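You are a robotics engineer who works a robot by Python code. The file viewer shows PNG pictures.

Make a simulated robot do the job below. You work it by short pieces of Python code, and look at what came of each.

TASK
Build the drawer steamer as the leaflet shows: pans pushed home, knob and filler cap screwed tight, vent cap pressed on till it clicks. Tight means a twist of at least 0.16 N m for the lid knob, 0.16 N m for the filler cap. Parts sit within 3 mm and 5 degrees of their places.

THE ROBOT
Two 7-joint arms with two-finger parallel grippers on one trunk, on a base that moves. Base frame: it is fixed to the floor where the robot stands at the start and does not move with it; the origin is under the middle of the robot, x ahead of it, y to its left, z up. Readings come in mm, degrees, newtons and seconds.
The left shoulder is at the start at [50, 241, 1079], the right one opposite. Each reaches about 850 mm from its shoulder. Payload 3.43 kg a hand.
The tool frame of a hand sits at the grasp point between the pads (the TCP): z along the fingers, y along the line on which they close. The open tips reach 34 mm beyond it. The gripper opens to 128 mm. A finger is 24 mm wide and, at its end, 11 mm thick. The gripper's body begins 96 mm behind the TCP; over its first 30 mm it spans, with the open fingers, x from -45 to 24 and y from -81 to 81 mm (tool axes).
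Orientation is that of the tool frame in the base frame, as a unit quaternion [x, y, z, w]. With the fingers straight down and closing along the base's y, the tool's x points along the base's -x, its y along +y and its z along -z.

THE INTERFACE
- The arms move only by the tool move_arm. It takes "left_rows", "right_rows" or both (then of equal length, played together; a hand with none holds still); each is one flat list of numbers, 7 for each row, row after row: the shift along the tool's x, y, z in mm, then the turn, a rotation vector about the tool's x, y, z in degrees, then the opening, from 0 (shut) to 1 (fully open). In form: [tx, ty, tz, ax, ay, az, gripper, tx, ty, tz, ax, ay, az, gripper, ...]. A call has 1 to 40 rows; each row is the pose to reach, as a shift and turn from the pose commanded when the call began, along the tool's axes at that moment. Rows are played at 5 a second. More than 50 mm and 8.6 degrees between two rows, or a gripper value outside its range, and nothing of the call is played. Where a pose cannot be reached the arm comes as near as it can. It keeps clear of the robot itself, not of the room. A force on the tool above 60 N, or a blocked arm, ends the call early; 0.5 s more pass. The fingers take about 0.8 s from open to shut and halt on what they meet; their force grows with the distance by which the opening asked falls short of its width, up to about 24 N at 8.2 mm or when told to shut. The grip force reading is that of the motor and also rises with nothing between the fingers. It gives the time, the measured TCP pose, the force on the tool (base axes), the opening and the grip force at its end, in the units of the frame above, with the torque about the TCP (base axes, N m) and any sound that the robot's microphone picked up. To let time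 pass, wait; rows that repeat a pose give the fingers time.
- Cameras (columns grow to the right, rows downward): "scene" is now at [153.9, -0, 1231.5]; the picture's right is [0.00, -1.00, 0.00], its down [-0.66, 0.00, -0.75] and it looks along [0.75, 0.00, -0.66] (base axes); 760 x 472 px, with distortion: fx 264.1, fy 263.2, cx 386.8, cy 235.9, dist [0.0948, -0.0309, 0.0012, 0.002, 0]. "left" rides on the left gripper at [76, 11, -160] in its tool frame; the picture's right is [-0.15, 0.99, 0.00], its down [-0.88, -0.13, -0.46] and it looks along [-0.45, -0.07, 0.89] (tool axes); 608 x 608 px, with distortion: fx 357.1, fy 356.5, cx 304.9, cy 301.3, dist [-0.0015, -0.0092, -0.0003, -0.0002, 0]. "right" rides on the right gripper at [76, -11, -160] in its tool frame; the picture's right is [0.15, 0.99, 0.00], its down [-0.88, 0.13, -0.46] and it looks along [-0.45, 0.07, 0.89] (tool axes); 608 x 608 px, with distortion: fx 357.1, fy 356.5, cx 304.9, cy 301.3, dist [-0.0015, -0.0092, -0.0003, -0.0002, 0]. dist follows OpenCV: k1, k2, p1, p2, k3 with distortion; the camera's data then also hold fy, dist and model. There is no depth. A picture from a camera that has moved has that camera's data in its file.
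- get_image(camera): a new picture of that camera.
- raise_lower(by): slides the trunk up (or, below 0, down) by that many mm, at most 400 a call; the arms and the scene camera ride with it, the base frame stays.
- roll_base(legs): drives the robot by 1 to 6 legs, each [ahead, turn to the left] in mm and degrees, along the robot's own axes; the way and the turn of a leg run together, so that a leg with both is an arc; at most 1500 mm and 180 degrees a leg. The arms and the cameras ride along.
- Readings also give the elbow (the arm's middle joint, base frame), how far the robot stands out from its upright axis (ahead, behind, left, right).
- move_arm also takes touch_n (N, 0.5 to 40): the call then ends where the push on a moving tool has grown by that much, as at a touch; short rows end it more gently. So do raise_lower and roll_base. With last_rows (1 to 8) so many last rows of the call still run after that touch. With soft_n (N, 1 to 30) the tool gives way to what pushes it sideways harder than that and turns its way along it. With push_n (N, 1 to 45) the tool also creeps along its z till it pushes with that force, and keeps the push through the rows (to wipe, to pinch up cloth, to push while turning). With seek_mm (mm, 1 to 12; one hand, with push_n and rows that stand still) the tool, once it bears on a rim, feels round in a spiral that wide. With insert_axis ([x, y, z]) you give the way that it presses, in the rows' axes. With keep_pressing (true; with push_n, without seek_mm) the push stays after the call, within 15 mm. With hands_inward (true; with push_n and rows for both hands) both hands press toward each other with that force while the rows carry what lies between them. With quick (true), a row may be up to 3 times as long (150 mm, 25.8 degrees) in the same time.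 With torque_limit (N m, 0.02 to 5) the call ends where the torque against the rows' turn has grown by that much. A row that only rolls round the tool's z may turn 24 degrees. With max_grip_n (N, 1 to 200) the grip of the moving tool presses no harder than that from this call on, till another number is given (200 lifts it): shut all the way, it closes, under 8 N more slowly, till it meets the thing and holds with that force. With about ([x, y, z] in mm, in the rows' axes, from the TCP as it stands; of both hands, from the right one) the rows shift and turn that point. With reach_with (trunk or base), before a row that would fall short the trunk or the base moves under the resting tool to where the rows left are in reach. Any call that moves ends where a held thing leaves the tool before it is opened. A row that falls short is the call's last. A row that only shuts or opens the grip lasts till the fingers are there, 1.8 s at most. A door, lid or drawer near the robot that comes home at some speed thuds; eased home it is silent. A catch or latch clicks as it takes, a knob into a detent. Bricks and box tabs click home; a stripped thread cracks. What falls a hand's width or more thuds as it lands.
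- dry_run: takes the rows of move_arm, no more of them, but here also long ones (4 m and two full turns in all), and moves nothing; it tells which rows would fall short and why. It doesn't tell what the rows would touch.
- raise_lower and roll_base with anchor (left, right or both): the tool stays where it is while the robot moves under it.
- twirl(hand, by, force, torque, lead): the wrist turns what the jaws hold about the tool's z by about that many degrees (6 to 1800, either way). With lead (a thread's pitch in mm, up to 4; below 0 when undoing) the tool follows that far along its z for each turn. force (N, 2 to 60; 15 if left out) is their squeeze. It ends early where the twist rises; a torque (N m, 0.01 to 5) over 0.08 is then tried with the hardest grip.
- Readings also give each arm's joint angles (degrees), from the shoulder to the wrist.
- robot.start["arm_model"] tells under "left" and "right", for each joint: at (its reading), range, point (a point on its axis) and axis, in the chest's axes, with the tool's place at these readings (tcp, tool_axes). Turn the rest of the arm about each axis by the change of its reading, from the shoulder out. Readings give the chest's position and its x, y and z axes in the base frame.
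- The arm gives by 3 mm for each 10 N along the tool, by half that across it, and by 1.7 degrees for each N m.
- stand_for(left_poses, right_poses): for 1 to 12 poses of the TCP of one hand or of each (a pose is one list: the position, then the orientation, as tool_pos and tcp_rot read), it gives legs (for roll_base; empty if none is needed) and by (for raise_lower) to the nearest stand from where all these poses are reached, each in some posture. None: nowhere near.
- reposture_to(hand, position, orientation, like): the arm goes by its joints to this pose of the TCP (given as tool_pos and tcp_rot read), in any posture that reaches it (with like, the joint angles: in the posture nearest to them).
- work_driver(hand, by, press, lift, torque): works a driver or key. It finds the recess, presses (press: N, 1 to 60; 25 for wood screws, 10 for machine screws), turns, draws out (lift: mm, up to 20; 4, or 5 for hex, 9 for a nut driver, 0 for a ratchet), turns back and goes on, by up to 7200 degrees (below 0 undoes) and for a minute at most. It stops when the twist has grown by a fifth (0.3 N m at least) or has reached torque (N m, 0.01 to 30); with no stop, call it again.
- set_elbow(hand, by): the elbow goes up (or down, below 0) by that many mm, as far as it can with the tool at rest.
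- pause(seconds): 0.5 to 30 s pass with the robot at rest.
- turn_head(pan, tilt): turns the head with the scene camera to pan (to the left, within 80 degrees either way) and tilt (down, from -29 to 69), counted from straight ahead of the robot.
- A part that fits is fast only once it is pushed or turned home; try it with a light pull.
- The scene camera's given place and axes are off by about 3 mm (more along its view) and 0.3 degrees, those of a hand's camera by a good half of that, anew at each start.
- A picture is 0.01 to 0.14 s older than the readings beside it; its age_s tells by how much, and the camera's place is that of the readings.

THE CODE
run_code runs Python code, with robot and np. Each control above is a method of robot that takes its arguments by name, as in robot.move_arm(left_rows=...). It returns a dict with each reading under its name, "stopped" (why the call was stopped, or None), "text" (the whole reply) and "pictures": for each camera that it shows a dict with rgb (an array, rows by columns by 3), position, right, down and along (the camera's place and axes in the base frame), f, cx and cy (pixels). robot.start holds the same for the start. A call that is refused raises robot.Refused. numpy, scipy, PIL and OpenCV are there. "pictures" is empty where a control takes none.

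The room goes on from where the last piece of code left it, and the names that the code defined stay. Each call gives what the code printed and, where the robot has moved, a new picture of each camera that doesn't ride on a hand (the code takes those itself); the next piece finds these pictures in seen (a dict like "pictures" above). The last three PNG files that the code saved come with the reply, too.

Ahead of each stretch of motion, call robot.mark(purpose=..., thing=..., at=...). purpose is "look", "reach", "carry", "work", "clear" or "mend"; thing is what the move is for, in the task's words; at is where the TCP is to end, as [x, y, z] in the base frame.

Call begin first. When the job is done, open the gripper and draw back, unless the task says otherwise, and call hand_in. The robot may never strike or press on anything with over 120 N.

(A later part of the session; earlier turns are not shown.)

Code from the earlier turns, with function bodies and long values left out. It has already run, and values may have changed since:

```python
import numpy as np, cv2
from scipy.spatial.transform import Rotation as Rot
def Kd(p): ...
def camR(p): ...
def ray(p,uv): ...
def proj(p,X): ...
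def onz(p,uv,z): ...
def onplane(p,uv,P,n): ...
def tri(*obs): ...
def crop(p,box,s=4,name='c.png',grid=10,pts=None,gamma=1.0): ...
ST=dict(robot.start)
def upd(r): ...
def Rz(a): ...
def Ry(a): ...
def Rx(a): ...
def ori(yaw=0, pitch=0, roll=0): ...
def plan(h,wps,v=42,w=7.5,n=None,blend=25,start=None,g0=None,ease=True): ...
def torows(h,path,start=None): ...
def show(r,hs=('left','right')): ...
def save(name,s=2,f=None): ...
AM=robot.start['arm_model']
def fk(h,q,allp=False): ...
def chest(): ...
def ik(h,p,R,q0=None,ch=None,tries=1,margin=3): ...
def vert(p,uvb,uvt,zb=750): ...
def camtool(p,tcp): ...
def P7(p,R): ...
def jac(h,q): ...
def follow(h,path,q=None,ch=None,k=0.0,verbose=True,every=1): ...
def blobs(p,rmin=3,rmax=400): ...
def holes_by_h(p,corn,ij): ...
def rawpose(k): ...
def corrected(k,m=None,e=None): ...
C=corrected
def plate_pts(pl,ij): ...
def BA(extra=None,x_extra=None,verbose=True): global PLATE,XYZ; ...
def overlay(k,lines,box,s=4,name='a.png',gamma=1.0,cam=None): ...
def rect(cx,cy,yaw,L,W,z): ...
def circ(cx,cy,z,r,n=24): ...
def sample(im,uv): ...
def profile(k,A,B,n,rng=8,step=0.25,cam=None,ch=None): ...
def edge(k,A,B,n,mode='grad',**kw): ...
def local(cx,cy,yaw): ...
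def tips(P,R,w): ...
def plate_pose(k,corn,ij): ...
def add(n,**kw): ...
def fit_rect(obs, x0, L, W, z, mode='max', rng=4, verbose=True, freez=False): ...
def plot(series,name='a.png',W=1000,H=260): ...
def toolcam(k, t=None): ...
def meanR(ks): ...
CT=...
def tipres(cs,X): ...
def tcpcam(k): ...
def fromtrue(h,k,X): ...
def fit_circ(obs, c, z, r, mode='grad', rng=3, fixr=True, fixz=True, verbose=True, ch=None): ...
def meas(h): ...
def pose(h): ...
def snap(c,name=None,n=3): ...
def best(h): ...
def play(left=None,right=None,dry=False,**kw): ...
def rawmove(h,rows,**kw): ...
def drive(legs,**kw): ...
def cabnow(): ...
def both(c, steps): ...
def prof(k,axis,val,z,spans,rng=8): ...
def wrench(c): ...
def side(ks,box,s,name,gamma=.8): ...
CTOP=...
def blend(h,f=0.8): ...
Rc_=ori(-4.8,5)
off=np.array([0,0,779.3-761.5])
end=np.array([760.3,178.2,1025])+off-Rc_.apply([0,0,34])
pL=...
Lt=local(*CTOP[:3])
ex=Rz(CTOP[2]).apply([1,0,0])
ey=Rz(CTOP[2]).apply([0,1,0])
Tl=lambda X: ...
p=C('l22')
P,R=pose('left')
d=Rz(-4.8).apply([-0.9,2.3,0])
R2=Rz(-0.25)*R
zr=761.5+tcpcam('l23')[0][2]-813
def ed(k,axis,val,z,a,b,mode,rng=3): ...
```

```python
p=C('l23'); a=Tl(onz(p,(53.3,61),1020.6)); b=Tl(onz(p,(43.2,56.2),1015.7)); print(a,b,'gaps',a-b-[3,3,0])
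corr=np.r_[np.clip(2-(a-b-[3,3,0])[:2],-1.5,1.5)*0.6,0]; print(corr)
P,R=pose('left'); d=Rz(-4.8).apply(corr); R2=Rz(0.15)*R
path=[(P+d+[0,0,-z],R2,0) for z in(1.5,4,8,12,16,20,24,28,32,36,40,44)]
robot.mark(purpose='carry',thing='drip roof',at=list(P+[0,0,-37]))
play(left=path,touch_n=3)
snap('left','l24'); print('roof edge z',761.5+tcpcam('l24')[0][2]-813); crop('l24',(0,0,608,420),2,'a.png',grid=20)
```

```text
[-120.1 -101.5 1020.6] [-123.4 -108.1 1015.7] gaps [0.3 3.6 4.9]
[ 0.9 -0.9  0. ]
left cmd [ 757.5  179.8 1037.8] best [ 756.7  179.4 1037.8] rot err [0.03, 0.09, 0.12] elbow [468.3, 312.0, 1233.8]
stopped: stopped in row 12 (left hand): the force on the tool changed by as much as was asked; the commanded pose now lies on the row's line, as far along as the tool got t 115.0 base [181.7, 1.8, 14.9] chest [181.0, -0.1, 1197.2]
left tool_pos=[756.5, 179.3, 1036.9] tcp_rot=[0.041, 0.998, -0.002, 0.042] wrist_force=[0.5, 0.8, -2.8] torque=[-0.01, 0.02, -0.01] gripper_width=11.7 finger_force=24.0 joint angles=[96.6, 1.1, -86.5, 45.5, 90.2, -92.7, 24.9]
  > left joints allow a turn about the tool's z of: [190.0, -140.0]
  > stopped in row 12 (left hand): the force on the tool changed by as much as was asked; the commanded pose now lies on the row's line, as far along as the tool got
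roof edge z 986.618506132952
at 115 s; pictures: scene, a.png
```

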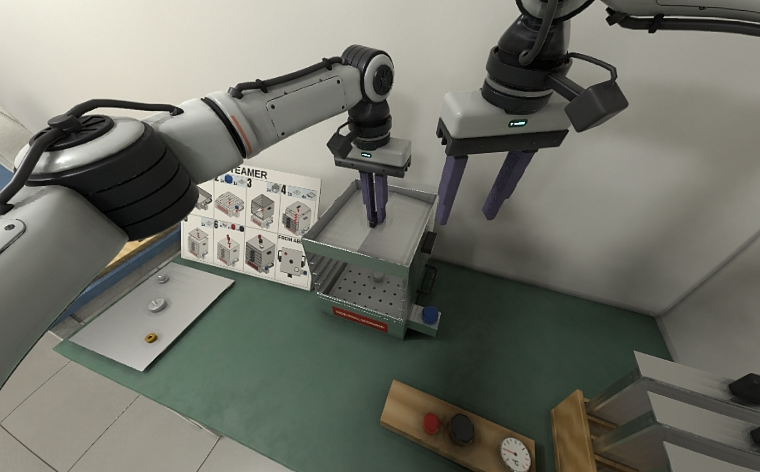

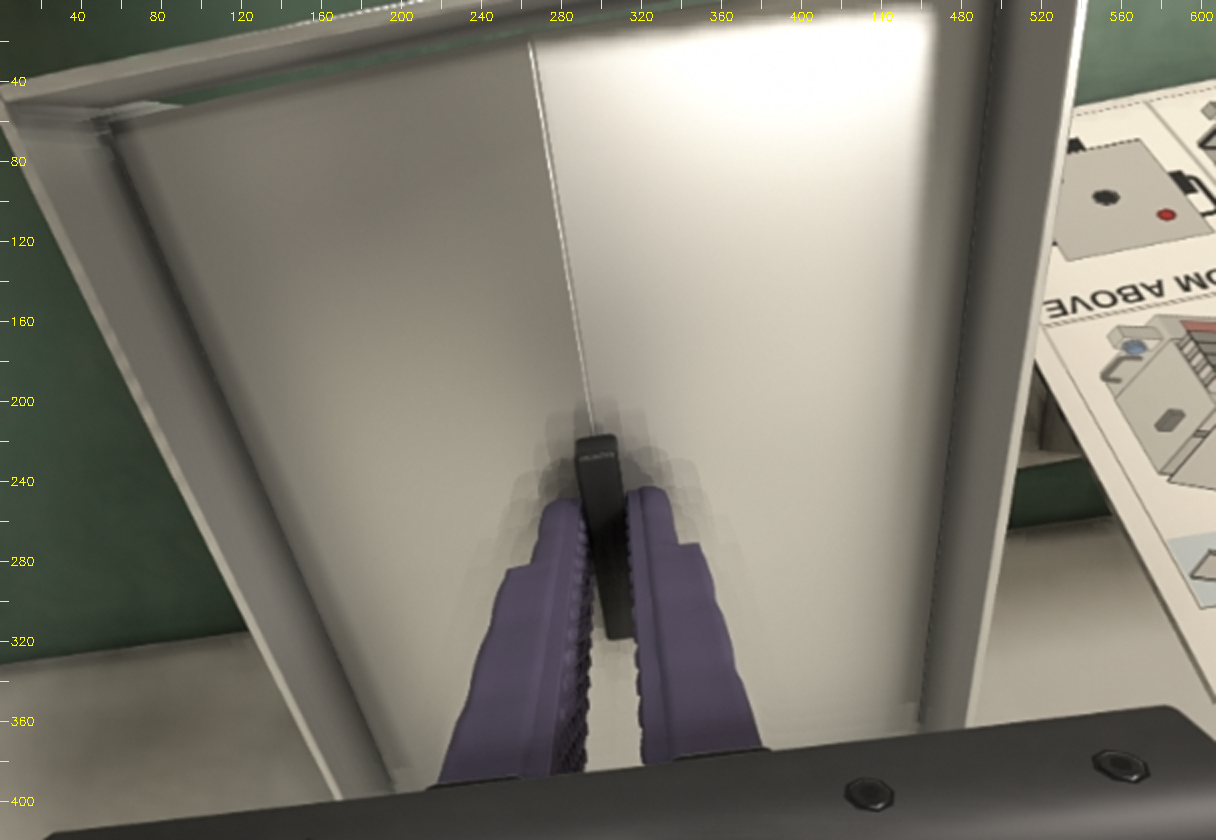

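```python
def chest_at(x,y,hd,z): return np.array([x,y,z]),Rz(hd).as_matrix()
def panframe_rack(c,yaw=-4.6): return np.array(c,float),Rz(yaw)*Ry(90)      # pan x (length) down, pan z (its up) ahead
def panframe_cab(lx,z,ly=0): return local(*CTOP[:3])(lx,ly,z),Rz(CTOP[2])
def grip_in_pan(beta,side,tipgap=2.5):
    # side +1: camera to the left, -1: to the right; fingers come from the left by beta
    R=Rz(-beta)*ori(0,90,90*side); tip=np.array([-(tipgap+12*np.sin(np.radians(beta))),-0.5*22*np.tan(np.radians(beta))*0.9,0])
    return tip-R.apply([0,0,34]),R
def tool_at(pf,g): return pf[0]+pf[1].apply(g[0]),pf[1]*g[1]
def margin(h,q):
    rg=np.array(AM[h]['range']); return np.minimum(q-rg[:,0],rg[:,1]-q)
def follow2(h,path,q,ch,gain=0.6):
    c,Rc=ch; rg=np.array(AM[h]['range']); mid=rg.mean(1); half=(rg[:,1]-rg[:,0])/2; q=np.array(q,float); out=[]
    for p,R,*_ in path:
        pl=Rc.T@(np.array(p)-c); Rl=Rc.T@R.as_matrix()
        for it in range(30):
            P,Rt,J,pts=jac(h,q); e=np.r_[pl-P,200*cv2.Rodrigues(Rl@Rt.T)[0].ravel()]
            if np.linalg.norm(e)<0.1 and it>=4: break
            e=e*min(1,15/(np.linalg.norm(e)+1e-9)); W=np.ones(7)
            for rep in range(3):
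                Jw=J*W; Jp=Jw.T@np.linalg.inv(Jw@Jw.T+25*np.eye(6)); dq=np.degrees(W*(Jp@e))
                if it<4:
                    u=(q-mid)/half; gq=-np.sign(u)*np.clip(np.abs(u)-0.72,0,None)**1*half*gain*0.15; dq=dq+W*(gq-Jp@(Jw@gq))
                bad=((q+dq<rg[:,0])|(q+dq>rg[:,1]))
                if not bad.any(): break
                W[bad]=0
            q=np.clip(q+dq,rg[:,0],rg[:,1])
        out.append((q.copy(),c+Rc@pts[3],np.linalg.norm(e),pts))
    return out
def carry_frames(c_rack,z):
    A=panframe_rack(c_rack); lift=(A[0]+[0,0,92],A[1]); pre=panframe_cab(-123-243-15,z)
    m1=(np.array([min(c_rack[0],430),-150,1110]),Rz(-4.6)*Ry(78)); m2=(np.array([385,60,1040]),Rz(-4.7)*Ry(35))
    return [A,lift,m1,m2,(pre[0]+[0,0,15],pre[1]),panframe_cab(-125,z)]
def trial(stand,beta,side,c_rack,z,verbose=False):
    g=grip_in_pan(beta,side); T=[tool_at(f,g) for f in carry_frames(c_rack,z)]; ch=chest_at(*stand)
    e,q=ik('left',*T[0],[100,-5,-88,60,90,-90,-30 if side>0 else 150],ch=ch)[0]
    path=plan('left',[(p,R) for p,R in T[1:]],start=T[0],g0=0,ease=False); o=follow2('left',path,q,ch)
    if verbose:
        for i in range(0,len(o),3): print(path[i][0].round(),o[i][0].round(),'elbow rel',o[i][3][3].round(),'wrist rel',o[i][3][5].round(),round(o[i][2],1))
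    M=np.array([margin('left',a[0]) for a in o]); return round(e,1),round(max(a[2] for a in o),1),M.min(0).round()
for stand in([1,-47,-27,1230],[30,-40,-25,1230],[60,-30,-20,1230]):
  for beta in(10,25):
    for side in(1,-1):
        print(stand,beta,side,trial(stand,beta,side,[553,-323,1007],960),trial(stand,beta,side,[403,-311,1007],858))
```

```text
[1, -47, -27, 1230] 10 1 (np.float64(0.0), np.float64(15.0), array([56.,  1.,  0.,  0., 66.,  0., 38.])) (np.float64(0.0), np.float64(15.0), array([53.,  1.,  2.,  0., 64.,  0., 41.]))
[1, -47, -27, 1230] 10 -1 (np.float64(0.0), np.float64(15.0), array([ 5.,  0.,  0.,  0., 31., 21.,  0.])) (np.float64(0.0), np.float64(15.0), array([ 2.,  4.,  0.,  0., 23., 41.,  0.]))
[1, -47, -27, 1230] 25 1 (np.float64(0.0), np.float64(15.0), array([31.,  2.,  0.,  0., 13., 33.,  5.])) (np.float64(0.0), np.float64(15.0), array([73.,  2.,  2.,  0., 21.,  5.,  8.]))
[1, -47, -27, 1230] 25 -1 (np.float64(0.0), np.float64(15.0), array([ 7.,  0.,  1.,  0., 41., 21.,  0.])) (np.float64(0.0), np.float64(15.0), array([ 3., 32.,  1.,  2., 23.,  5.,  0.]))
[30, -40, -25, 1230] 10 1 (np.float64(0.0), np.float64(15.0), array([54.,  1.,  0.,  0., 65.,  0., 40.])) (np.float64(0.0), np.float64(15.0), array([54.,  1.,  2.,  0., 65.,  0., 43.]))
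[30, -40, -25, 1230] 10 -1 (np.float64(0.0), np.float64(15.0), array([ 0.,  2.,  0.,  0., 25., 20.,  0.])) (np.float64(0.0), np.float64(15.0), array([ 1.,  2.,  0.,  2., 19., 53.,  0.]))
[30, -40, -25, 1230] 25 1 (np.float64(0.0), np.float64(15.0), array([63.,  2.,  2.,  0., 25., 12., 13.])) (np.float64(0.0), np.float64(15.0), array([29.,  1.,  1.,  0., 28., 22.,  1.]))
[30, -40, -25, 1230] 25 -1 (np.float64(0.0), np.float64(15.0), array([4., 2., 2., 0., 1., 0., 0.])) (np.float64(0.0), np.float64(15.0), array([ 3., 26.,  0.,  0., 19.,  4.,  0.]))
[60, -30, -20, 1230] 10 1 (np.float64(0.0), np.float64(15.0), array([46.,  0.,  2.,  0., 64.,  0., 48.])) (np.float64(0.0), np.float64(15.0), array([54.,  0.,  2.,  0., 66.,  0., 50.]))
[60, -30, -20, 1230] 10 -1 (np.float64(0.0), np.float64(15.0), array([ 1.,  3.,  0.,  3., 21., 23.,  0.])) (np.float64(0.0), np.float64(15.0), array([ 1.,  3.,  0.,  3., 16., 52.,  0.]))
[60, -30, -20, 1230] 25 1 (np.float64(0.0), np.float64(15.0), array([56.,  1.,  0.,  1., 69.,  0., 56.])) (np.float64(0.0), np.float64(15.0), array([55.,  0.,  3.,  0., 75.,  0., 59.]))
[60, -30, -20, 1230] 25 -1 (np.float64(0.0), np.float64(15.0), array([ 3., 26.,  0.,  4., 28., 16.,  0.])) (np.float64(0.0), np.float64(15.0), array([ 0.,  3.,  0.,  3., 17., 75.,  0.]))
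at 115 s; pictures: none, as the robot has not moved
```

```python
print(trial([1,-47,-27,1230],25,1,[403,-311,1007],858,True))
print(trial([1,-47,-27,1230],25,-1,[403,-311,1007],858,True))
# all postures at the start of the slide-in
for side in(1,-1):
  for z in(858,960):
    g=grip_in_pan(25,side); T=tool_at(panframe_cab(-381,z),g); ch=chest_at(1,-47,-27,1230); print(side,z,T[0])
    for e,q in ik('left',*T,ch=ch,tries=14):
        if e<0.5: print('   ',q.round(),'elbow',fk('left',q,True)[2][3].round(),margin('left',q).min().round())
```

```text
[ 404. -301. 1087.] [ 89.  20. -76.  96.  87. -79.   9.] elbow rel [348. 327.   1.] wrist rel [436.  49.  71.] 0.0
[ 400. -228. 1142.] [ 95.  31. -72. 111.  91. -85.  12.] elbow rel [324. 384.  30.] wrist rel [381. 104. 125.] 0.0
[ 390. -108. 1135.] [ 96.  53. -69. 138.  87. -86.  15.] elbow rel [250. 477.  29.] wrist rel [274. 188. 108.] 0.0
[ 368.    1. 1091.] [ 96.  73. -71. 142.  92. -84.  -8.] elbow rel [160. 531.  18.] wrist rel [265. 260.  96.] 15.0
[ 352.   99. 1028.] [  91.  145. -132.  142.  143.  -19. -164.] elbow rel [-196.  429.  -19.] wrist rel [  76.  426. -146.] 15.0
[346. 177. 931.] [  37.   87. -145.  129.   84.   95. -127.] elbow rel [ 54. 550. -32.] wrist rel [ -26.  369. -258.] 0.0
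[392. 219. 870.] [  18.   76. -122.  104.   88.  104. -117.] elbow rel [ 68. 538. -91.] wrist rel [  -8.  426. -360.] 0.0
[515. 208. 863.] [  24.   79. -108.   96.   93.   84. -107.] elbow rel [ 78. 541. -76.] wrist rel [ 107.  473. -367.] 0.0
(np.float64(0.0), np.float64(15.0), array([73.,  2.,  2.,  0., 21.,  5.,  8.]))
[ 404. -301. 1087.] [ 132.    9. -130.   96.  140.  -38.  168.] elbow rel [287. 276. 198.] wrist rel [436.  48.  71.] 0.0
[ 400. -228. 1142.] [ 146.   21. -132.  111.  136.  -40.  172.] elbow rel [226. 336. 237.] wrist rel [381. 104. 125.] 0.0
[ 390. -108. 1135.] [ 166.   34. -146.  135.  124.  -35.  172.] elbow rel [127. 407. 251.] wrist rel [289. 191. 118.] 14.6
[ 368.    1. 1091.] [ 164.   55. -146.  140.  104.  -55.  172.] elbow rel [117. 487. 177.] wrist rel [275. 243. 101.] 15.0
[ 352.   99. 1028.] [ 155.   69. -146.  140.   88.  -70.  172.] elbow rel [116. 527. 103.] wrist rel [286. 283.  58.] 15.0
[346. 177. 931.] [  36.   87. -144.  129.   84.   95.   53.] elbow rel [ 54. 550. -32.] wrist rel [ -26.  369. -259.] 0.1
[392. 219. 870.] [  17.   76. -121.  104.   88.  103.   63.] elbow rel [ 68. 538. -91.] wrist rel [  -8.  426. -360.] 0.0
[515. 208. 863.] [  24.   78. -108.   96.   93.   84.   73.] elbow rel [ 77. 541. -76.] wrist rel [ 107.  473. -367.] 0.0
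(np.float64(0.0), np.float64(15.0), array([ 3., 32.,  1.,  2., 23.,  5.,  0.]))
1 858 [342.6 223.  858. ]
    [  12.   70. -124.  101.  -93. -112.   59.] elbow [  65.  526. -123.] 3.0
    [-57.  -5.  37. 101. 150. -59. 137.] elbow [-201.  226. -183.] 9.0
    [ 126.  114.  139.  101.   68.   88. -115.] elbow [-52. 520. -93.] 8.0
    [ 125.  114.  140.  101. -112.  -87.   65.] elbow [-55. 519. -93.] 7.0
    [  -7.   72. -100.  101.   82.  105. -120.] elbow [  33.  531. -112.] 10.0
    [-63.   5.  27. 101. -13.  55. -56.] elbow [-217.  276. -156.] 3.0
    [-43. -18.  57. 101. 128. -73. 153.] elbow [-145.  160. -228.] 5.0
    [ -43.   70.  -56.  101.   73.   93. -117.] elbow [-25. 527. -97.] 22.0
1 960 [342.6 223.  960. ]
    [ 165.   91.   84.  121. -104. -106.   55.] elbow [ 42. 551. -24.] 5.0
    [  32.   88. -144.  121.   77.  107. -125.] elbow [ 47. 551. -26.] 3.0
    [ -28.   89.  -83.  121. -104. -106.   55.] elbow [ 40. 551. -23.] 9.0
    [ 145.   91.  104.  121. -104. -106.   55.] elbow [ 40. 551. -23.] 9.0
    [ -63.   89.  -48.  121. -104. -105.   55.] elbow [ 37. 551. -22.] 3.0
    [-63. -14.  48. 121. 142. -57. 156.] elbow [-214.  182. -152.] 3.0
    [-61. -15.  50. 121. -40.  59. -22.] elbow [-209.  175. -159.] 5.0
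    [ -49.   89.  -62.  121.   76.  106. -125.] elbow [ 39. 551. -22.] 9.0
    [-63. -14.  48. 121. -38.  57. -24.] elbow [-215.  183. -151.] 3.0
    [  31.   88. -143.  121. -103. -107.   55.] elbow [ 47. 551. -26.] 4.0
-1 858 [342.6 223.  858. ]
    [  -7.   72. -100.  101.   82.  105.   60.] elbow [  32.  531. -112.] 10.0
    [   1.   72. -110.  101.   84.  107.   60.] elbow [  44.  530. -115.] 8.0
    [  11.   70. -123.  101.  -93. -112. -121.] elbow [  64.  526. -122.] 3.0
    [-60.  63. -32. 101.  65.  84.  66.] elbow [-73. 512. -91.] 6.0
    [ -56.   65.  -38.  101. -113.  -86. -115.] elbow [-60. 517. -92.] 10.0
    [-56.  -6.  38. 101. -31.  60. 138.] elbow [-199.  223. -184.] 10.0
    [  -7.   72. -100.  101.   82.  105.   60.] elbow [  32.  531. -112.] 10.0
    [  -7.   72. -101.  101.  -98. -105. -120.] elbow [  33.  530. -112.] 10.0
    [-63.   5.  27. 101. -13.  55. 124.] elbow [-216.  276. -156.] 3.0
-1 960 [342.6 223.  960. ]
    [121.  91. 128. 121.  76. 105.  55.] elbow [ 37. 551. -22.] 10.0
    [167.  91.  82. 121.  76. 106.  55.] elbow [ 42. 551. -24.] 3.0
    [  31.   88. -143.  121. -103. -107. -125.] elbow [ 47. 551. -26.] 4.0
    [-61. -15.  49. 121. -40.  58. 158.] elbow [-209.  176. -158.] 5.0
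    [-38.  89. -73. 121.  76. 106.  55.] elbow [ 40. 551. -23.] 9.0
    [ -62.   89.  -48.  121. -104. -105. -125.] elbow [ 37. 551. -22.] 4.0
    [  32.   88. -144.  121. -103. -107. -125.] elbow [ 47. 551. -26.] 3.0
    [  30.   88. -142.  121. -103. -107. -125.] elbow [ 47. 551. -26.] 5.0
    [ -17.   89.  -94.  121. -104. -106. -125.] elbow [ 41. 551. -24.] 9.0
    [  19.   89. -130.  121. -104. -107. -125.] elbow [ 45. 551. -25.] 8.0
    [-54.  89. -56. 121.  76. 105.  55.] elbow [ 38. 551. -22.] 10.0
at 115 s; pictures: none, as the robot has not moved
```

```python
def grip_in_pan(beta,side=1,tipgap=2.5,wc=2):
    # wc: sideways place of the fingertip's corner next to the front plate
    b=np.radians(beta); R=Rz(-beta)*ori(0,90,90*side); tip=np.array([-(tipgap+12*np.sin(b)),wc-12*np.cos(b),0])
    return tip-R.apply([0,0,34]),R
def carry_frames(c_rack,z):
    A=panframe_rack(c_rack); lift=(A[0]+[0,0,92],A[1]); pre=panframe_cab(-123-243-15,z)
    m1=(np.array([min(c_rack[0],450),-85,1095]),Rz(-4.6)*Ry(85)); m2=(np.array([400,90,max(z+50,1010)]),Rz(-4.7)*Ry(42))
    return [A,lift,m1,m2,(pre[0]+[0,0,8],pre[1]),panframe_cab(-125,z)]
def trial(stand,beta,side,c_rack,z,verbose=False):
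    g=grip_in_pan(beta,side); T=[tool_at(f,g) for f in carry_frames(c_rack,z)]; ch=chest_at(*stand)
    e,q=ik('left',*T[0],[90,15,-85,70,90,-50,0],ch=ch)[0]
    path=plan('left',[(p,R) for p,R in T[1:]],start=T[0],g0=0,ease=False); o=follow2('left',path,q,ch)
    if verbose:
        for i in range(0,len(o),2): print(path[i][0].round(),o[i][0].round(),'tcp rel',(ch[1].T@(path[i][0]-ch[0])).round(),'elbow rel',o[i][3][3].round(),'wrist rel',o[i][3][5].round(),round(o[i][2],1))
    M=np.array([margin('left',a[0]) for a in o]); return round(float(e),1),round(float(max(a[2] for a in o)),1),M.min(0).round().tolist()
for stand in([85,-24,15,1197],[40,-36,15,1197],[40,-36,0,1197]):
  for beta in(45,60):
        print(stand,beta,trial(stand,beta,1,[560,-323,1007],960),trial(stand,beta,1,[410,-311,1007],858))
print(trial([85,-24,15,1197],60,1,[410,-311,1007],858,True))
```

```text
[85, -24, 15, 1197] 45 (52.1, 15.0, [28.0, 0.0, 53.0, 1.0, 29.0, 49.0, 2.0]) (3.9, 15.0, [32.0, 2.0, 62.0, 0.0, 24.0, 20.0, 1.0])
[85, -24, 15, 1197] 60 (27.4, 15.0, [45.0, 0.0, 50.0, 10.0, 14.0, 31.0, 1.0]) (0.0, 15.0, [47.0, 8.0, 71.0, 9.0, 29.0, 5.0, 1.0])
[40, -36, 15, 1197] 45 (63.3, 15.0, [41.0, 0.0, 51.0, 6.0, 9.0, 50.0, 1.0]) (2.8, 15.0, [45.0, 2.0, 55.0, 6.0, 27.0, 23.0, 1.0])
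[40, -36, 15, 1197] 60 (41.8, 15.0, [58.0, 0.0, 64.0, 20.0, 18.0, 30.0, 0.0]) (0.0, 15.0, [59.0, 10.0, 63.0, 19.0, 23.0, 5.0, 0.0])
[40, -36, 0, 1197] 45 (0.0, 15.0, [2.0, 0.0, 2.0, 1.0, 4.0, 47.0, 0.0]) (0.0, 15.0, [9.0, 1.0, 3.0, 1.0, 11.0, 46.0, 3.0])
[40, -36, 0, 1197] 60 (0.0, 15.0, [9.0, 3.0, 0.0, 8.0, 1.0, 42.0, 3.0]) (0.0, 15.0, [59.0, 25.0, 3.0, 7.0, 0.0, 23.0, 1.0])
[ 412. -286. 1077.] [ 73. -15. -76.  87.  87. -48. -16.] tcp rel [ 248. -337. -120.] elbow rel [334. 145. -81.] wrist rel [ 317. -145.   -2.] 0.0
[ 412. -256. 1128.] [ 79. -11. -71.  92.  90. -52. -13.] tcp rel [ 255. -309.  -69.] elbow rel [347. 166. -53.] wrist rel [ 323. -116.   49.] 0.0
[ 411. -176. 1127.] [ 76.   3. -69. 105.  93. -54. -16.] tcp rel [ 275. -231.  -70.] elbow rel [354. 242. -66.] wrist rel [339. -37.  48.] 0.0
[ 410.  -95. 1125.] [ 73.  17. -64. 114.  99. -57. -22.] tcp rel [ 295. -153.  -72.] elbow rel [341. 316. -79.] wrist rel [356.  43.  46.] 0.0
[ 404.  -26. 1107.] [ 67.  31. -60. 123. 100. -57. -34.] tcp rel [307. -85. -90.] elbow rel [306. 387. -99.] wrist rel [351. 117.  25.] 0.0
[ 394.   33. 1075.] [ 55.  46. -56. 132.  99. -51. -54.] tcp rel [ 313.  -25. -122.] elbow rel [ 242.  455. -119.] wrist rel [331. 186. -17.] 0.0
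[ 384.   92. 1043.] [ 39.  62. -48. 135. 108. -42. -87.] tcp rel [ 319.   35. -154.] elbow rel [ 160.  508. -116.] wrist rel [314. 254. -66.] 0.0
[374. 141. 997.] [  14.   70.  -37.  131.  128.  -36. -132.] tcp rel [ 322.   85. -200.] elbow rel [  94.  529. -109.] wrist rel [ 299.  310. -134.] 0.0
[365. 183. 941.] [ -12.   61.  -17.  119.  135.  -47. -167.] tcp rel [ 324.  127. -256.] elbow rel [  35.  508. -158.] wrist rel [ 288.  357. -217.] 0.0
[356. 224. 885.] [  -8.    0.   30.  102.   94. -109. -171.] tcp rel [ 326.  170. -312.] elbow rel [  23.  253. -309.] wrist rel [ 284.  402. -303.] 0.0
[406. 233. 864.] [  -5.   11.   17.   95.   99.  -95. -171.] tcp rel [ 377.  165. -333.] elbow rel [  43.  308. -303.] wrist rel [ 331.  394. -304.] 15.0
[487. 227. 862.] [   8.   -8.   32.   80.   75. -110. -171.] tcp rel [ 453.  138. -335.] elbow rel [  88.  277. -306.] wrist rel [ 375.  355. -356.] 15.0
[567. 220. 859.] [  14.   -1.   20.   65.   80.  -96. -171.] tcp rel [ 529.  111. -338.] elbow rel [ 137.  296. -293.] wrist rel [ 425.  330. -372.] 15.0
(0.0, 15.0, [47.0, 8.0, 71.0, 9.0, 29.0, 5.0, 1.0])
at 115 s; pictures: none, as the robot has not moved
```

```python
def trial(stand,beta,side,c_rack,z,verbose=False,gain=1.5,seed=None):
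    g=grip_in_pan(beta,side); T=[tool_at(f,g) for f in carry_frames(c_rack,z)]; ch=chest_at(*stand)
    e,q=ik('left',*T[0],seed or [85,10,-85,70,90,-50,0 if side>0 else 150],ch=ch)[0]
    path=[(T[0][0],T[0][1],0)]*3+plan('left',[(p,R) for p,R in T[1:]],start=T[0],g0=0,ease=False); o=follow2('left',path,q,ch,gain)
    if verbose:
        for i in range(2,len(o),2): print(path[i][0].round(),o[i][0].round(),'tcp rel',(ch[1].T@(path[i][0]-ch[0])).round(),'elbow rel',o[i][3][3].round(),'wrist rel',o[i][3][5].round(),round(o[i][2],1))
    M=np.array([margin('left',a[0]) for a in o[2:]]); return round(float(e),1),round(float(max(a[2] for a in o)),1),M.min(0).round().astype(int).tolist()
import time;t=time.time()
for stand in([40,-36,0,1197],[20,-40,-12,1197],[0,-45,-20,1197]):
  for beta in(45,62):
    for side in(1,-1):
        print(stand,beta,side,trial(stand,beta,side,[560,-323,1007],960),trial(stand,beta,side,[410,-311,1007],858))
print(time.time()-t)
```

```text
[40, -36, 0, 1197] 45 1 (0.0, 15.0, [10, 1, 1, 1, 10, 48, 1]) (0.0, 15.0, [9, 2, 0, 1, 14, 48, 1])
[40, -36, 0, 1197] 45 -1 (0.0, 15.0, [46, 3, 0, 1, 10, 48, 23]) (0.0, 15.0, [38, 17, 2, 1, 18, 59, 13])
[40, -36, 0, 1197] 62 1 (0.0, 15.0, [10, 3, 1, 10, 2, 39, 0]) (0.0, 15.0, [58, 21, 3, 8, 0, 5, 1])
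[40, -36, 0, 1197] 62 -1 (0.0, 15.0, [47, 15, 3, 10, 0, 49, 32]) (0.0, 0.1, [43, 18, 84, 8, 48, 23, 7])
[20, -40, -12, 1197] 45 1 (0.0, 15.0, [6, 1, 1, 1, 17, 52, 0]) (0.0, 15.0, [8, 5, 1, 1, 20, 49, 1])
[20, -40, -12, 1197] 45 -1 (0.0, 15.0, [5, 0, 1, 1, 4, 48, 13]) (0.0, 15.0, [1, 1, 2, 0, 17, 43, 13])
[20, -40, -12, 1197] 62 1 (0.0, 15.0, [2, 0, 1, 6, 9, 36, 0]) (0.0, 15.0, [2, 0, 0, 4, 5, 32, 1])
[20, -40, -12, 1197] 62 -1 (0.0, 15.0, [5, 0, 1, 6, 13, 36, 26]) (0.0, 0.1, [35, 19, 99, 4, 44, 14, 7])
[0, -45, -20, 1197] 45 1 (0.0, 15.0, [3, 0, 0, 0, 16, 50, 0]) (0.0, 15.0, [1, 1, 0, 1, 24, 50, 3])
[0, -45, -20, 1197] 45 -1 (0.0, 15.0, [4, 0, 1, 0, 2, 54, 18]) (0.0, 15.0, [0, 1, 2, 1, 2, 44, 12])
[0, -45, -20, 1197] 62 1 (0.0, 15.0, [1, 1, 2, 6, 17, 32, 0]) (0.0, 15.0, [1, 0, 0, 4, 15, 34, 2])
[0, -45, -20, 1197] 62 -1 (0.0, 15.0, [1, 0, 1, 6, 11, 38, 29]) (0.0, 0.1, [32, 23, 92, 4, 42, 11, 8])
11.107824087142944
at 115 s; pictures: none, as the robot has not moved
```

```python
print(trial([40,-36,0,1197],62,-1,[410,-311,1007],858,True))
print(trial([40,-36,0,1197],62,-1,[560,-323,1007],960,True))
```

```text
[ 412. -285. 1036.] [ 56.   1. -63.  94.  73. -55. 161.] tcp rel [ 372. -249. -161.] elbow rel [ 313.  226. -165.] wrist rel [389. -41. -50.] 0.1
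[ 412. -282. 1114.] [ 59.  -5. -52.  95.  71. -68. 165.] tcp rel [ 372. -246.  -83.] elbow rel [ 320.  196. -147.] wrist rel [389. -38.  28.] 0.1
[ 411. -215. 1127.] [ 53.  -1. -42. 106.  71. -79. 164.] tcp rel [ 371. -179.  -70.] elbow rel [ 306.  223. -175.] wrist rel [385.  29.  41.] 0.1
[ 410. -134. 1125.] [ 46.   5. -30. 116.  75. -89. 160.] tcp rel [370. -98. -72.] elbow rel [ 283.  258. -204.] wrist rel [381. 110.  39.] 0.0
[ 408.  -56. 1120.] [ 41.  16. -21. 123.  84. -91. 154.] tcp rel [368. -20. -77.] elbow rel [ 261.  318. -215.] wrist rel [372. 189.  33.] 0.0
[ 399.    4. 1090.] [ 28.  27. -12. 131.  88. -85. 136.] tcp rel [ 359.   40. -107.] elbow rel [ 197.  380. -236.] wrist rel [338. 251.  -3.] 0.0
[ 390.   64. 1059.] [  9.  33.   3. 136.  93. -81. 111.] tcp rel [ 350.  100. -138.] elbow rel [ 108.  409. -255.] wrist rel [304. 312. -47.] 0.0
[ 380.  121. 1024.] [-10.  29.  19. 134.  99. -81.  80.] tcp rel [ 340.  157. -173.] elbow rel [  24.  398. -267.] wrist rel [ 273.  371. -101.] 0.0
[370. 163. 969.] [-20.  21.  27. 125. 104. -84.  48.] tcp rel [ 330.  199. -228.] elbow rel [ -31.  361. -275.] wrist rel [ 249.  415. -179.] 0.0
[361. 204. 913.] [-23.  18.  30. 110. 110. -88.  17.] tcp rel [ 321.  240. -284.] elbow rel [ -48.  345. -276.] wrist rel [ 231.  457. -262.] 0.0
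[369. 237. 867.] [-19.  20.  27.  92. 116. -92.  -6.] tcp rel [ 329.  273. -330.] elbow rel [ -29.  358. -277.] wrist rel [ 236.  490. -330.] 0.0
[447. 231. 863.] [ -6.  24.  18.  81. 116. -87.  -7.] tcp rel [ 407.  267. -334.] elbow rel [  40.  375. -280.] wrist rel [ 315.  484. -334.] 0.0
[528. 224. 861.] [ 10.  25.  10.  65. 113. -86.  -9.] tcp rel [ 488.  260. -336.] elbow rel [ 120.  376. -271.] wrist rel [ 395.  477. -337.] 0.0
[608. 217. 858.] [ 31.  23.   2.  38. 110. -88. -17.] tcp rel [ 568.  253. -339.] elbow rel [ 215.  365. -232.] wrist rel [ 476.  470. -339.] 0.0
(0.0, 0.1, [43, 18, 84, 8, 48, 23, 7])
[ 562. -297. 1036.] [ 78.  -8. -77.  48. 120. -49. 122.] tcp rel [ 522. -261. -161.] elbow rel [349. 180. -58.] wrist rel [539. -53. -50.] 0.0
[ 561. -294. 1116.] [ 86.  -7. -75.  51. 121. -53. 130.] tcp rel [ 521. -258.  -81.] elbow rel [355. 185. -15.] wrist rel [537. -50.  30.] 0.0
[ 530. -229. 1127.] [ 87.  10. -78.  75. 120. -48. 138.] tcp rel [ 490. -193.  -70.] elbow rel [359. 273. -12.] wrist rel [504.  15.  41.] 0.0
[ 494. -153. 1126.] [ 88.  26. -81.  95. 122. -44. 140.] tcp rel [ 454. -117.  -71.] elbow rel [337. 360.  -5.] wrist rel [465.  91.  39.] 0.0
[ 459.  -77. 1124.] [ 89.  42. -81. 109. 125. -43. 137.] tcp rel [419. -41. -73.] elbow rel [294. 434.  -3.] wrist rel [426. 167.  38.] 0.0
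[ 432.  -12. 1099.] [ 83.  58. -80. 123. 121. -39. 125.] tcp rel [392.  24. -98.] elbow rel [229. 494. -19.] wrist rel [378. 234.   9.] 0.0
[ 408.   49. 1066.] [ 70.  75. -76. 132. 125. -32.  98.] tcp rel [ 368.   85. -131.] elbow rel [144. 536. -30.] wrist rel [327. 297. -36.] 0.0
[ 384.  110. 1034.] [ 52.  91. -73. 134. 153. -27.  44.] tcp rel [ 344.  146. -163.] elbow rel [ 65. 551.  -4.] wrist rel [282. 360. -86.] 0.1
[ 372.  156. 1010.] [ 105.  101. -134.  130.  164.  -35.   10.] tcp rel [ 332.  192. -187.] elbow rel [ 10. 548. -25.] wrist rel [ 253.  407. -133.] 0.1
[362. 199. 989.] [ 114.  111. -144.  123.  163.  -46.   -9.] tcp rel [ 322.  235. -208.] elbow rel [-36. 534. -56.] wrist rel [ 229.  451. -171.] 7.8
[364. 236. 969.] [ 115.  116. -144.  117.  163.  -54.  -22.] tcp rel [ 324.  272. -228.] elbow rel [-56. 525. -68.] wrist rel [ 217.  489. -188.] 15.0
[442. 231. 965.] [ 120.  105. -144.  115.  163.  -44.  -15.] tcp rel [ 402.  267. -232.] elbow rel [ -2. 544. -48.] wrist rel [ 272.  479. -154.] 15.0
[525. 224. 963.] [ 123.   91. -144.  113.  163.  -32.   -6.] tcp rel [ 485.  260. -234.] elbow rel [ 64. 551. -11.] wrist rel [ 329.  457. -116.] 15.0
[608. 217. 960.] [ 32.  46. -32.  64. 148. -66. -10.] tcp rel [ 568.  253. -237.] elbow rel [ 181.  458. -180.] wrist rel [ 476.  470. -237.] 0.0
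(0.0, 15.0, [47, 15, 3, 10, 0, 49, 32])
at 115 s; pictures: none, as the robot has not moved
```

```python
for stand in([42,-17,0,1197],[60,-14,0,1197],[42,-17,-5,1197]):
  for beta in(50,60):
    print(stand,beta,trial(stand,beta,-1,[560,-323,1007],960,seed=[60,-5,-45,55,80,-60,150]),trial(stand,beta,-1,[410,-311,1007],858,seed=[56,1,-55,94,73,-55,161]),trial(stand,beta,-1,[410,-311,1007],960,seed=[56,1,-55,94,73,-55,161]))
print(trial([50,-15,0,1197],58,-1,[560,-323,1007],960,True,seed=[60,-5,-45,55,80,-60,150]))
g=grip_in_pan(58,-1)
ps=[P7(*tool_at(f,g)) for f in carry_frames([560,-323,1007],960)+carry_frames([410,-311,1007],858)]
print(robot.stand_for(left_poses=ps)['text'])
c,Rc=chest()
for q in([138,12,-75,92,-45,105,-100],[140,8,-85,90,-45,95,-100],[142,10,-90,95,-45,90,-110]):
    P,Rt,pts=fk('right',q,True); print(q,'tcp rel',P,'z',Rt[:,2].round(2)*100,'x',Rt[:,0].round(2)*100,'elbow',pts[3],'wrist',pts[5],'cam',P+Rt@CT['r'][0])
```

```text
[42, -17, 0, 1197] 50 (0.0, 15.0, [47, 3, 0, 0, 2, 50, 22]) (0.0, 10.5, [28, 7, 87, 0, 47, 17, 3]) (0.0, 11.1, [29, 7, 87, 0, 47, 17, 3])
[42, -17, 0, 1197] 60 (0.0, 15.0, [47, 10, 1, 6, 1, 55, 29]) (0.0, 0.1, [41, 7, 93, 5, 50, 19, 10]) (0.0, 0.1, [42, 7, 93, 5, 48, 19, 10])
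[60, -14, 0, 1197] 50 (0.0, 15.0, [47, 7, 0, 1, 0, 56, 22]) (0.0, 15.0, [24, 0, 95, 0, 47, 12, 3]) (0.0, 15.0, [25, 0, 95, 0, 47, 12, 3])
[60, -14, 0, 1197] 60 (0.0, 15.0, [48, 12, 2, 3, 2, 57, 25]) (0.0, 0.1, [38, 4, 95, 2, 50, 16, 9]) (0.0, 0.1, [39, 4, 95, 2, 47, 16, 9])
[42, -17, -5, 1197] 50 (0.0, 15.0, [10, 2, 1, 0, 8, 52, 15]) (0.0, 15.0, [26, 3, 101, 1, 50, 9, 4]) (0.0, 15.0, [27, 3, 101, 1, 48, 9, 4])
[42, -17, -5, 1197] 60 (0.0, 15.0, [44, 16, 0, 3, 2, 54, 17]) (0.0, 0.1, [37, 7, 100, 2, 49, 14, 10]) (0.0, 0.1, [37, 7, 100, 2, 46, 14, 10])
[ 562. -299. 1038.] [ 80. -13. -77.  45. 115. -51. 127.] tcp rel [ 512. -284. -159.] elbow rel [344. 154. -47.] wrist rel [528. -84. -34.] 0.0
[ 560. -295. 1118.] [ 89. -12. -76.  46. 119. -55. 133.] tcp rel [ 510. -280.  -79.] elbow rel [349. 158.   1.] wrist rel [526. -81.  46.] 0.0
[ 530. -231. 1129.] [ 92.   5. -82.  73. 119. -48. 142.] tcp rel [ 480. -216.  -68.] elbow rel [360. 250.  12.] wrist rel [493. -16.  57.] 0.0
[ 494. -155. 1127.] [ 95.  22. -87.  94. 122. -42. 145.] tcp rel [ 444. -140.  -70.] elbow rel [344. 339.  29.] wrist rel [453.  60.  55.] 0.0
[ 458.  -79. 1126.] [ 99.  38. -91. 110. 125. -39. 142.] tcp rel [408. -64. -71.] elbow rel [304. 415.  39.] wrist rel [414. 136.  53.] 0.0
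[ 431.  -14. 1101.] [100.  54. -96. 125. 119. -32. 134.] tcp rel [381.   1. -96.] elbow rel [246. 480.  31.] wrist rel [362. 203.  24.] 0.0
[ 407.   47. 1068.] [  94.   72. -100.  137.  112.  -25.  116.] tcp rel [ 357.   62. -129.] elbow rel [165. 530.   5.] wrist rel [308. 267. -22.] 0.0
[ 383.  108. 1035.] [  81.   90. -100.  141.  133.  -19.   66.] tcp rel [ 333.  123. -162.] elbow rel [ 68. 551.  -7.] wrist rel [259. 330. -75.] 0.0
[ 371.  154. 1011.] [ 100.  102. -131.  138.  159.  -25.   13.] tcp rel [ 321.  169. -186.] elbow rel [  3. 547. -22.] wrist rel [ 228.  377. -125.] 0.1
[361. 197. 989.] [ 113.  115. -146.  130.  160.  -38.   -9.] tcp rel [ 311.  212. -208.] elbow rel [-54. 527. -62.] wrist rel [ 205.  422. -172.] 4.4
[362. 234. 969.] [ 115.  121. -146.  123.  160.  -49.  -22.] tcp rel [ 312.  249. -228.] elbow rel [-79. 513. -78.] wrist rel [ 194.  462. -193.] 15.0
[440. 230. 965.] [ 120.  109. -146.  121.  160.  -38.  -14.] tcp rel [ 390.  245. -232.] elbow rel [-20. 538. -60.] wrist rel [ 252.  454. -158.] 15.0
[523. 223. 963.] [ 124.   94. -146.  119.  160.  -25.   -3.] tcp rel [ 473.  238. -234.] elbow rel [ 52. 551. -19.] wrist rel [ 309.  433. -119.] 15.0
[607. 215. 960.] [ 23.  47. -26.  76. 145. -56.  -7.] tcp rel [ 557.  230. -237.] elbow rel [ 152.  461. -195.] wrist rel [ 449.  440. -237.] 0.0
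(0.0, 15.0, [46, 10, 1, 3, 4, 59, 27])
legs: [[0.0, 26.6], [-167.7, 0.0], [0.0, -56.6]]
by: -100.0
[138, 12, -75, 92, -45, 105, -100] tcp rel [261.8   6.1 100.8] z [  9.   5. -99.] x [-97. -23. -10.] elbow [ 251.8 -286.7  231.8] wrist [240.6  -4.7 335.6] cam [177.  -28.4 251.6]
[140, 8, -85, 90, -45, 95, -100] tcp rel [289.1  45.8  67.9] z [  9.   7. -99.] x [-99. -14. -10.] elbow [ 247.8 -264.6  238.5] wrist [267.2  28.6 302.3] cam [201.7  13.8 217.8]
[142, 10, -90, 95, -45, 90, -110] tcp rel [297.6  36.4  45.9] z [ 12.   6. -99.] x [-95. -28. -14.] elbow [ 240.1 -275.3  243.4] wrist [268.5  21.9 279.6] cam [209.5  -4.6 193.2]
at 115 s; pictures: scene
```

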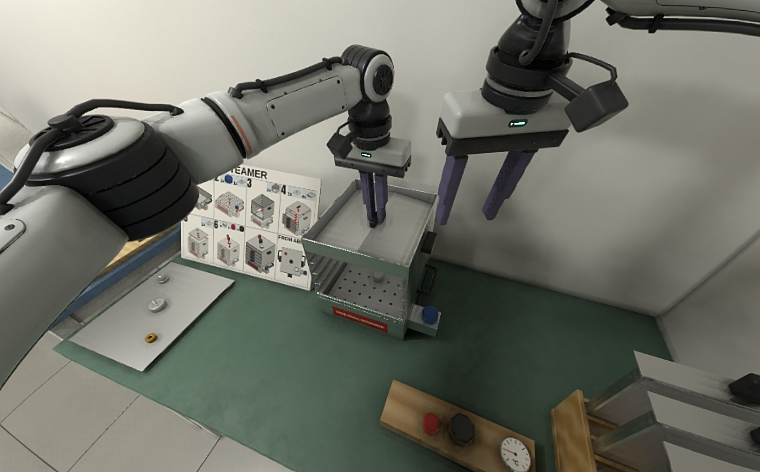

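```python
c,Rc=chest(); P,Rt=fk('right',[135,13,-73,90,-47,109,-97]); Ppark=c+Rc@P; Rpark=Rot.from_matrix(Rc@Rt); print(P,Ppark)
P,R=pose('left')
pL=[(P+[0,0,-0.7],R,0.0),(P+[0,0,-0.7],R,0.2)]+plan('left',[(P+[-5,0,60],R,0.22),([715,175,1125],ori(-5,10),0.25)],g0=0.2,n=8)
pR=plan('right',[(Ppark,Rpark,0.05)],n=10)
follow('right',pR,every=9); play(left=pL,right=pR,dry=True)
robot.mark(purpose='clear',thing='drip roof',at=[715,175,1125])
play(left=pL,right=pR); print(ST['stands out'])
snap('left','l25'); save('l25',2)
```

```text
[277.1  -8.1 107. ] [ 450.8   63.6 1304.2]
0 [ 667.    7. 1140.] q [ 127.   30. -107.   97.  -66.   84. -128.] elbow [ 544. -298. 1361.] err 0.0
9 [ 451.   64. 1304.] q [ 148.   15.  -90.   90.  -37.  100. -107.] elbow [ 462. -237. 1456.] err 0.0
10 rows: right hand would fall short: row 8, 9, 10 (row 8: the arm would meet the robot's body; short by 8.0 mm and 0.0 degrees; no clear posture reaches the last pose from here; it does with the base -100.0 mm ahead and 0.0 to the left; it does with the tool turned by [-6.0, 14.0, 0.0] degrees about the base axes; with reach_with the robot looks for a place from which the rows are in reach)
left cmd [ 724.2  177.7 1116.9] best [ 724.2  177.7 1116.9] rot err [0.0, 0.0, 0.0] elbow [452.2, 346.7, 1270.5]
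right cmd [ 476.    58.  1281.8] best [ 476.    58.  1281.8] rot err [0.0, 0.0, 0.0] elbow [478.2, -245.8, 1443.5]
stopped: None t 117.3 base [181.7, 1.8, 14.9] chest [182.3, -0.6, 1195.8]
left tool_pos=[723.9, 177.7, 1116.8] tcp_rot=[0.044, 0.996, -0.004, 0.074] wrist_force=[0.3, 0.4, 0.1] torque=[-0.03, 0.01, -0.01] gripper_width=30.7 finger_force=0.0 joint angles=[103.0, 8.1, -81.4, 59.9, 91.7, -98.2, 32.7]
right tool_pos=[476.0, 58.4, 1282.3] tcp_rot=[-0.208, 0.977, 0.02, 0.044] wrist_force=[0.2, -1.6, 0.6] torque=[-0.03, 0.02, 0.03] gripper_width=11.9 finger_force=0.0 joint angles=[145.0, 17.3, -90.6, 93.2, -40.6, 98.4, -108.7]
  > right hand out of reach, approached as far as the arm can: row 8 (row 8: the arm would meet the robot's body; short by 8.0 mm and 0.0 degrees)
  > left joints allow a turn about the tool's z of: [200.0, -140.0]
  > right joints allow a turn about the tool's z of: [0.0, -80.0]
[604.0, 280.0, 333.0, 368.0]
at 117 s; pictures: scene, l25.png
```

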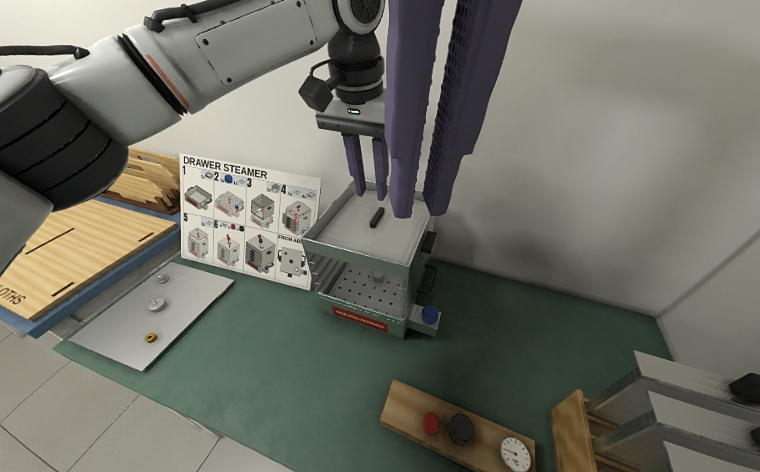

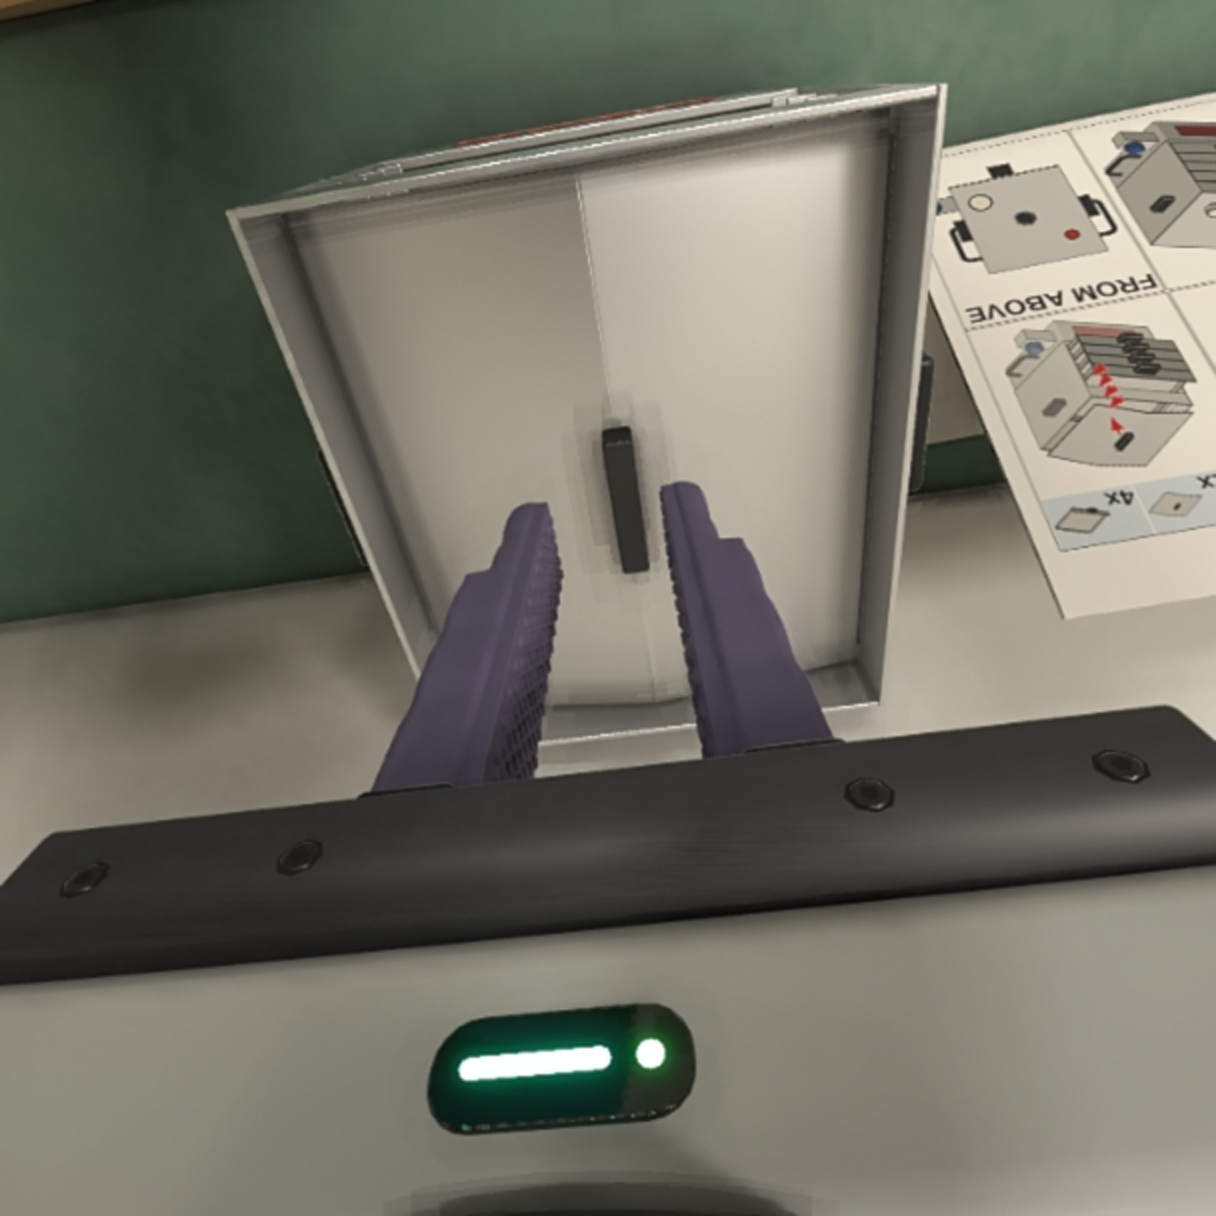

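```python
p=C('l25')
print('cab corners',[Tl(onz(p,uv,1015.7)) for uv in[(112.5,105.5),(473.5,42),(440,353)]])
print('handle top',[Tl(onz(p,uv,1014)) for uv in[(309,221),(318,285)]],'ridge',Tl(onz(p,(289,87),1002.5)),Tl(onz(p,(327,351),1002.5)))
print('handle tri',Tl(tri((p,(318,285)),(C('l24'),(311,318)))[0]))
CT2=fit_rect([('l25','F',-95,95),('l25','R',-110,100),('l25','L',-110,110),('l25','B',-35,10),('r16','F',-95,95),('r16','R',20,110)],CTOP[:3],243,213,1015.7)
robot.mark(purpose='reach',thing='pan',at=[600,-25,1117])
drive([[-138,-19]])
snap('scene','s13',8); snap('right','r18'); snap('left','l26'); save('r18',1.5); save('l26',1.5)
```

```text
cab corners [array([-121.7, -106.8, 1015.7]), array([-121.6,  109. , 1015.7]), array([ 124.4,  107.1, 1015.7])]
handle top [array([ -28.2,    1.1, 1014. ]), array([  29. ,    0.5, 1014. ])] ridge [-114.     0.9 1002.5] [ 116.2   -0.8 1002.5]
handle tri [  20.6    1.2 1027.3]
rect [759.69, 178.71, -5.0, 243.08, 214.08, 1015.7] [('l25', 'F', 0.1), ('l25', 'F', -0.1), ('l25', 'R', 0.3), ('l25', 'R', 0.7), ('l25', 'L', -0.1), ('l25', 'L', 0.2), ('l25', 'B', -0.1), ('l25', 'B', 0.1), ('r16', 'F', 0.2), ('r16', 'F', -0.2), ('r16', 'R', -0.6), ('r16', 'R', -0.5)]
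stopped: None t 119.2 base [44.9, -14.0, -3.4] chest [45.8, -13.8, 1195.1]
left tool_pos=[616.4, -18.8, 1117.1] tcp_rot=[0.204, 0.976, -0.017, 0.072] wrist_force=[0.0, -0.1, -0.1] torque=[-0.02, 0.01, 0.01] gripper_width=30.7 finger_force=0.0 joint angles=[103.0, 8.0, -81.3, 59.8, 91.7, -98.3, 32.7]
right tool_pos=[342.9, -53.5, 1283.4] tcp_rot=[-0.043, 0.998, 0.017, 0.043] wrist_force=[0.1, -0.4, -0.8] torque=[0.0, -0.03, 0.0] gripper_width=11.9 finger_force=0.0 joint angles=[144.9, 17.6, -90.7, 93.2, -40.5, 98.2, -108.3]
right moved cmd [ 342.8  -51.7 1281.1] best [ 344.2  -52.8 1283.3] [0.46, 0.37, -0.55]
left moved cmd [ 616.3  -17.3 1116.2] best [ 616.2  -18.8 1116.9] [-0.1, 0.08, -0.06]
[604.0, 280.0, 332.0, 370.0]
at 119 s; pictures: scene, r18.png, l26.png
```

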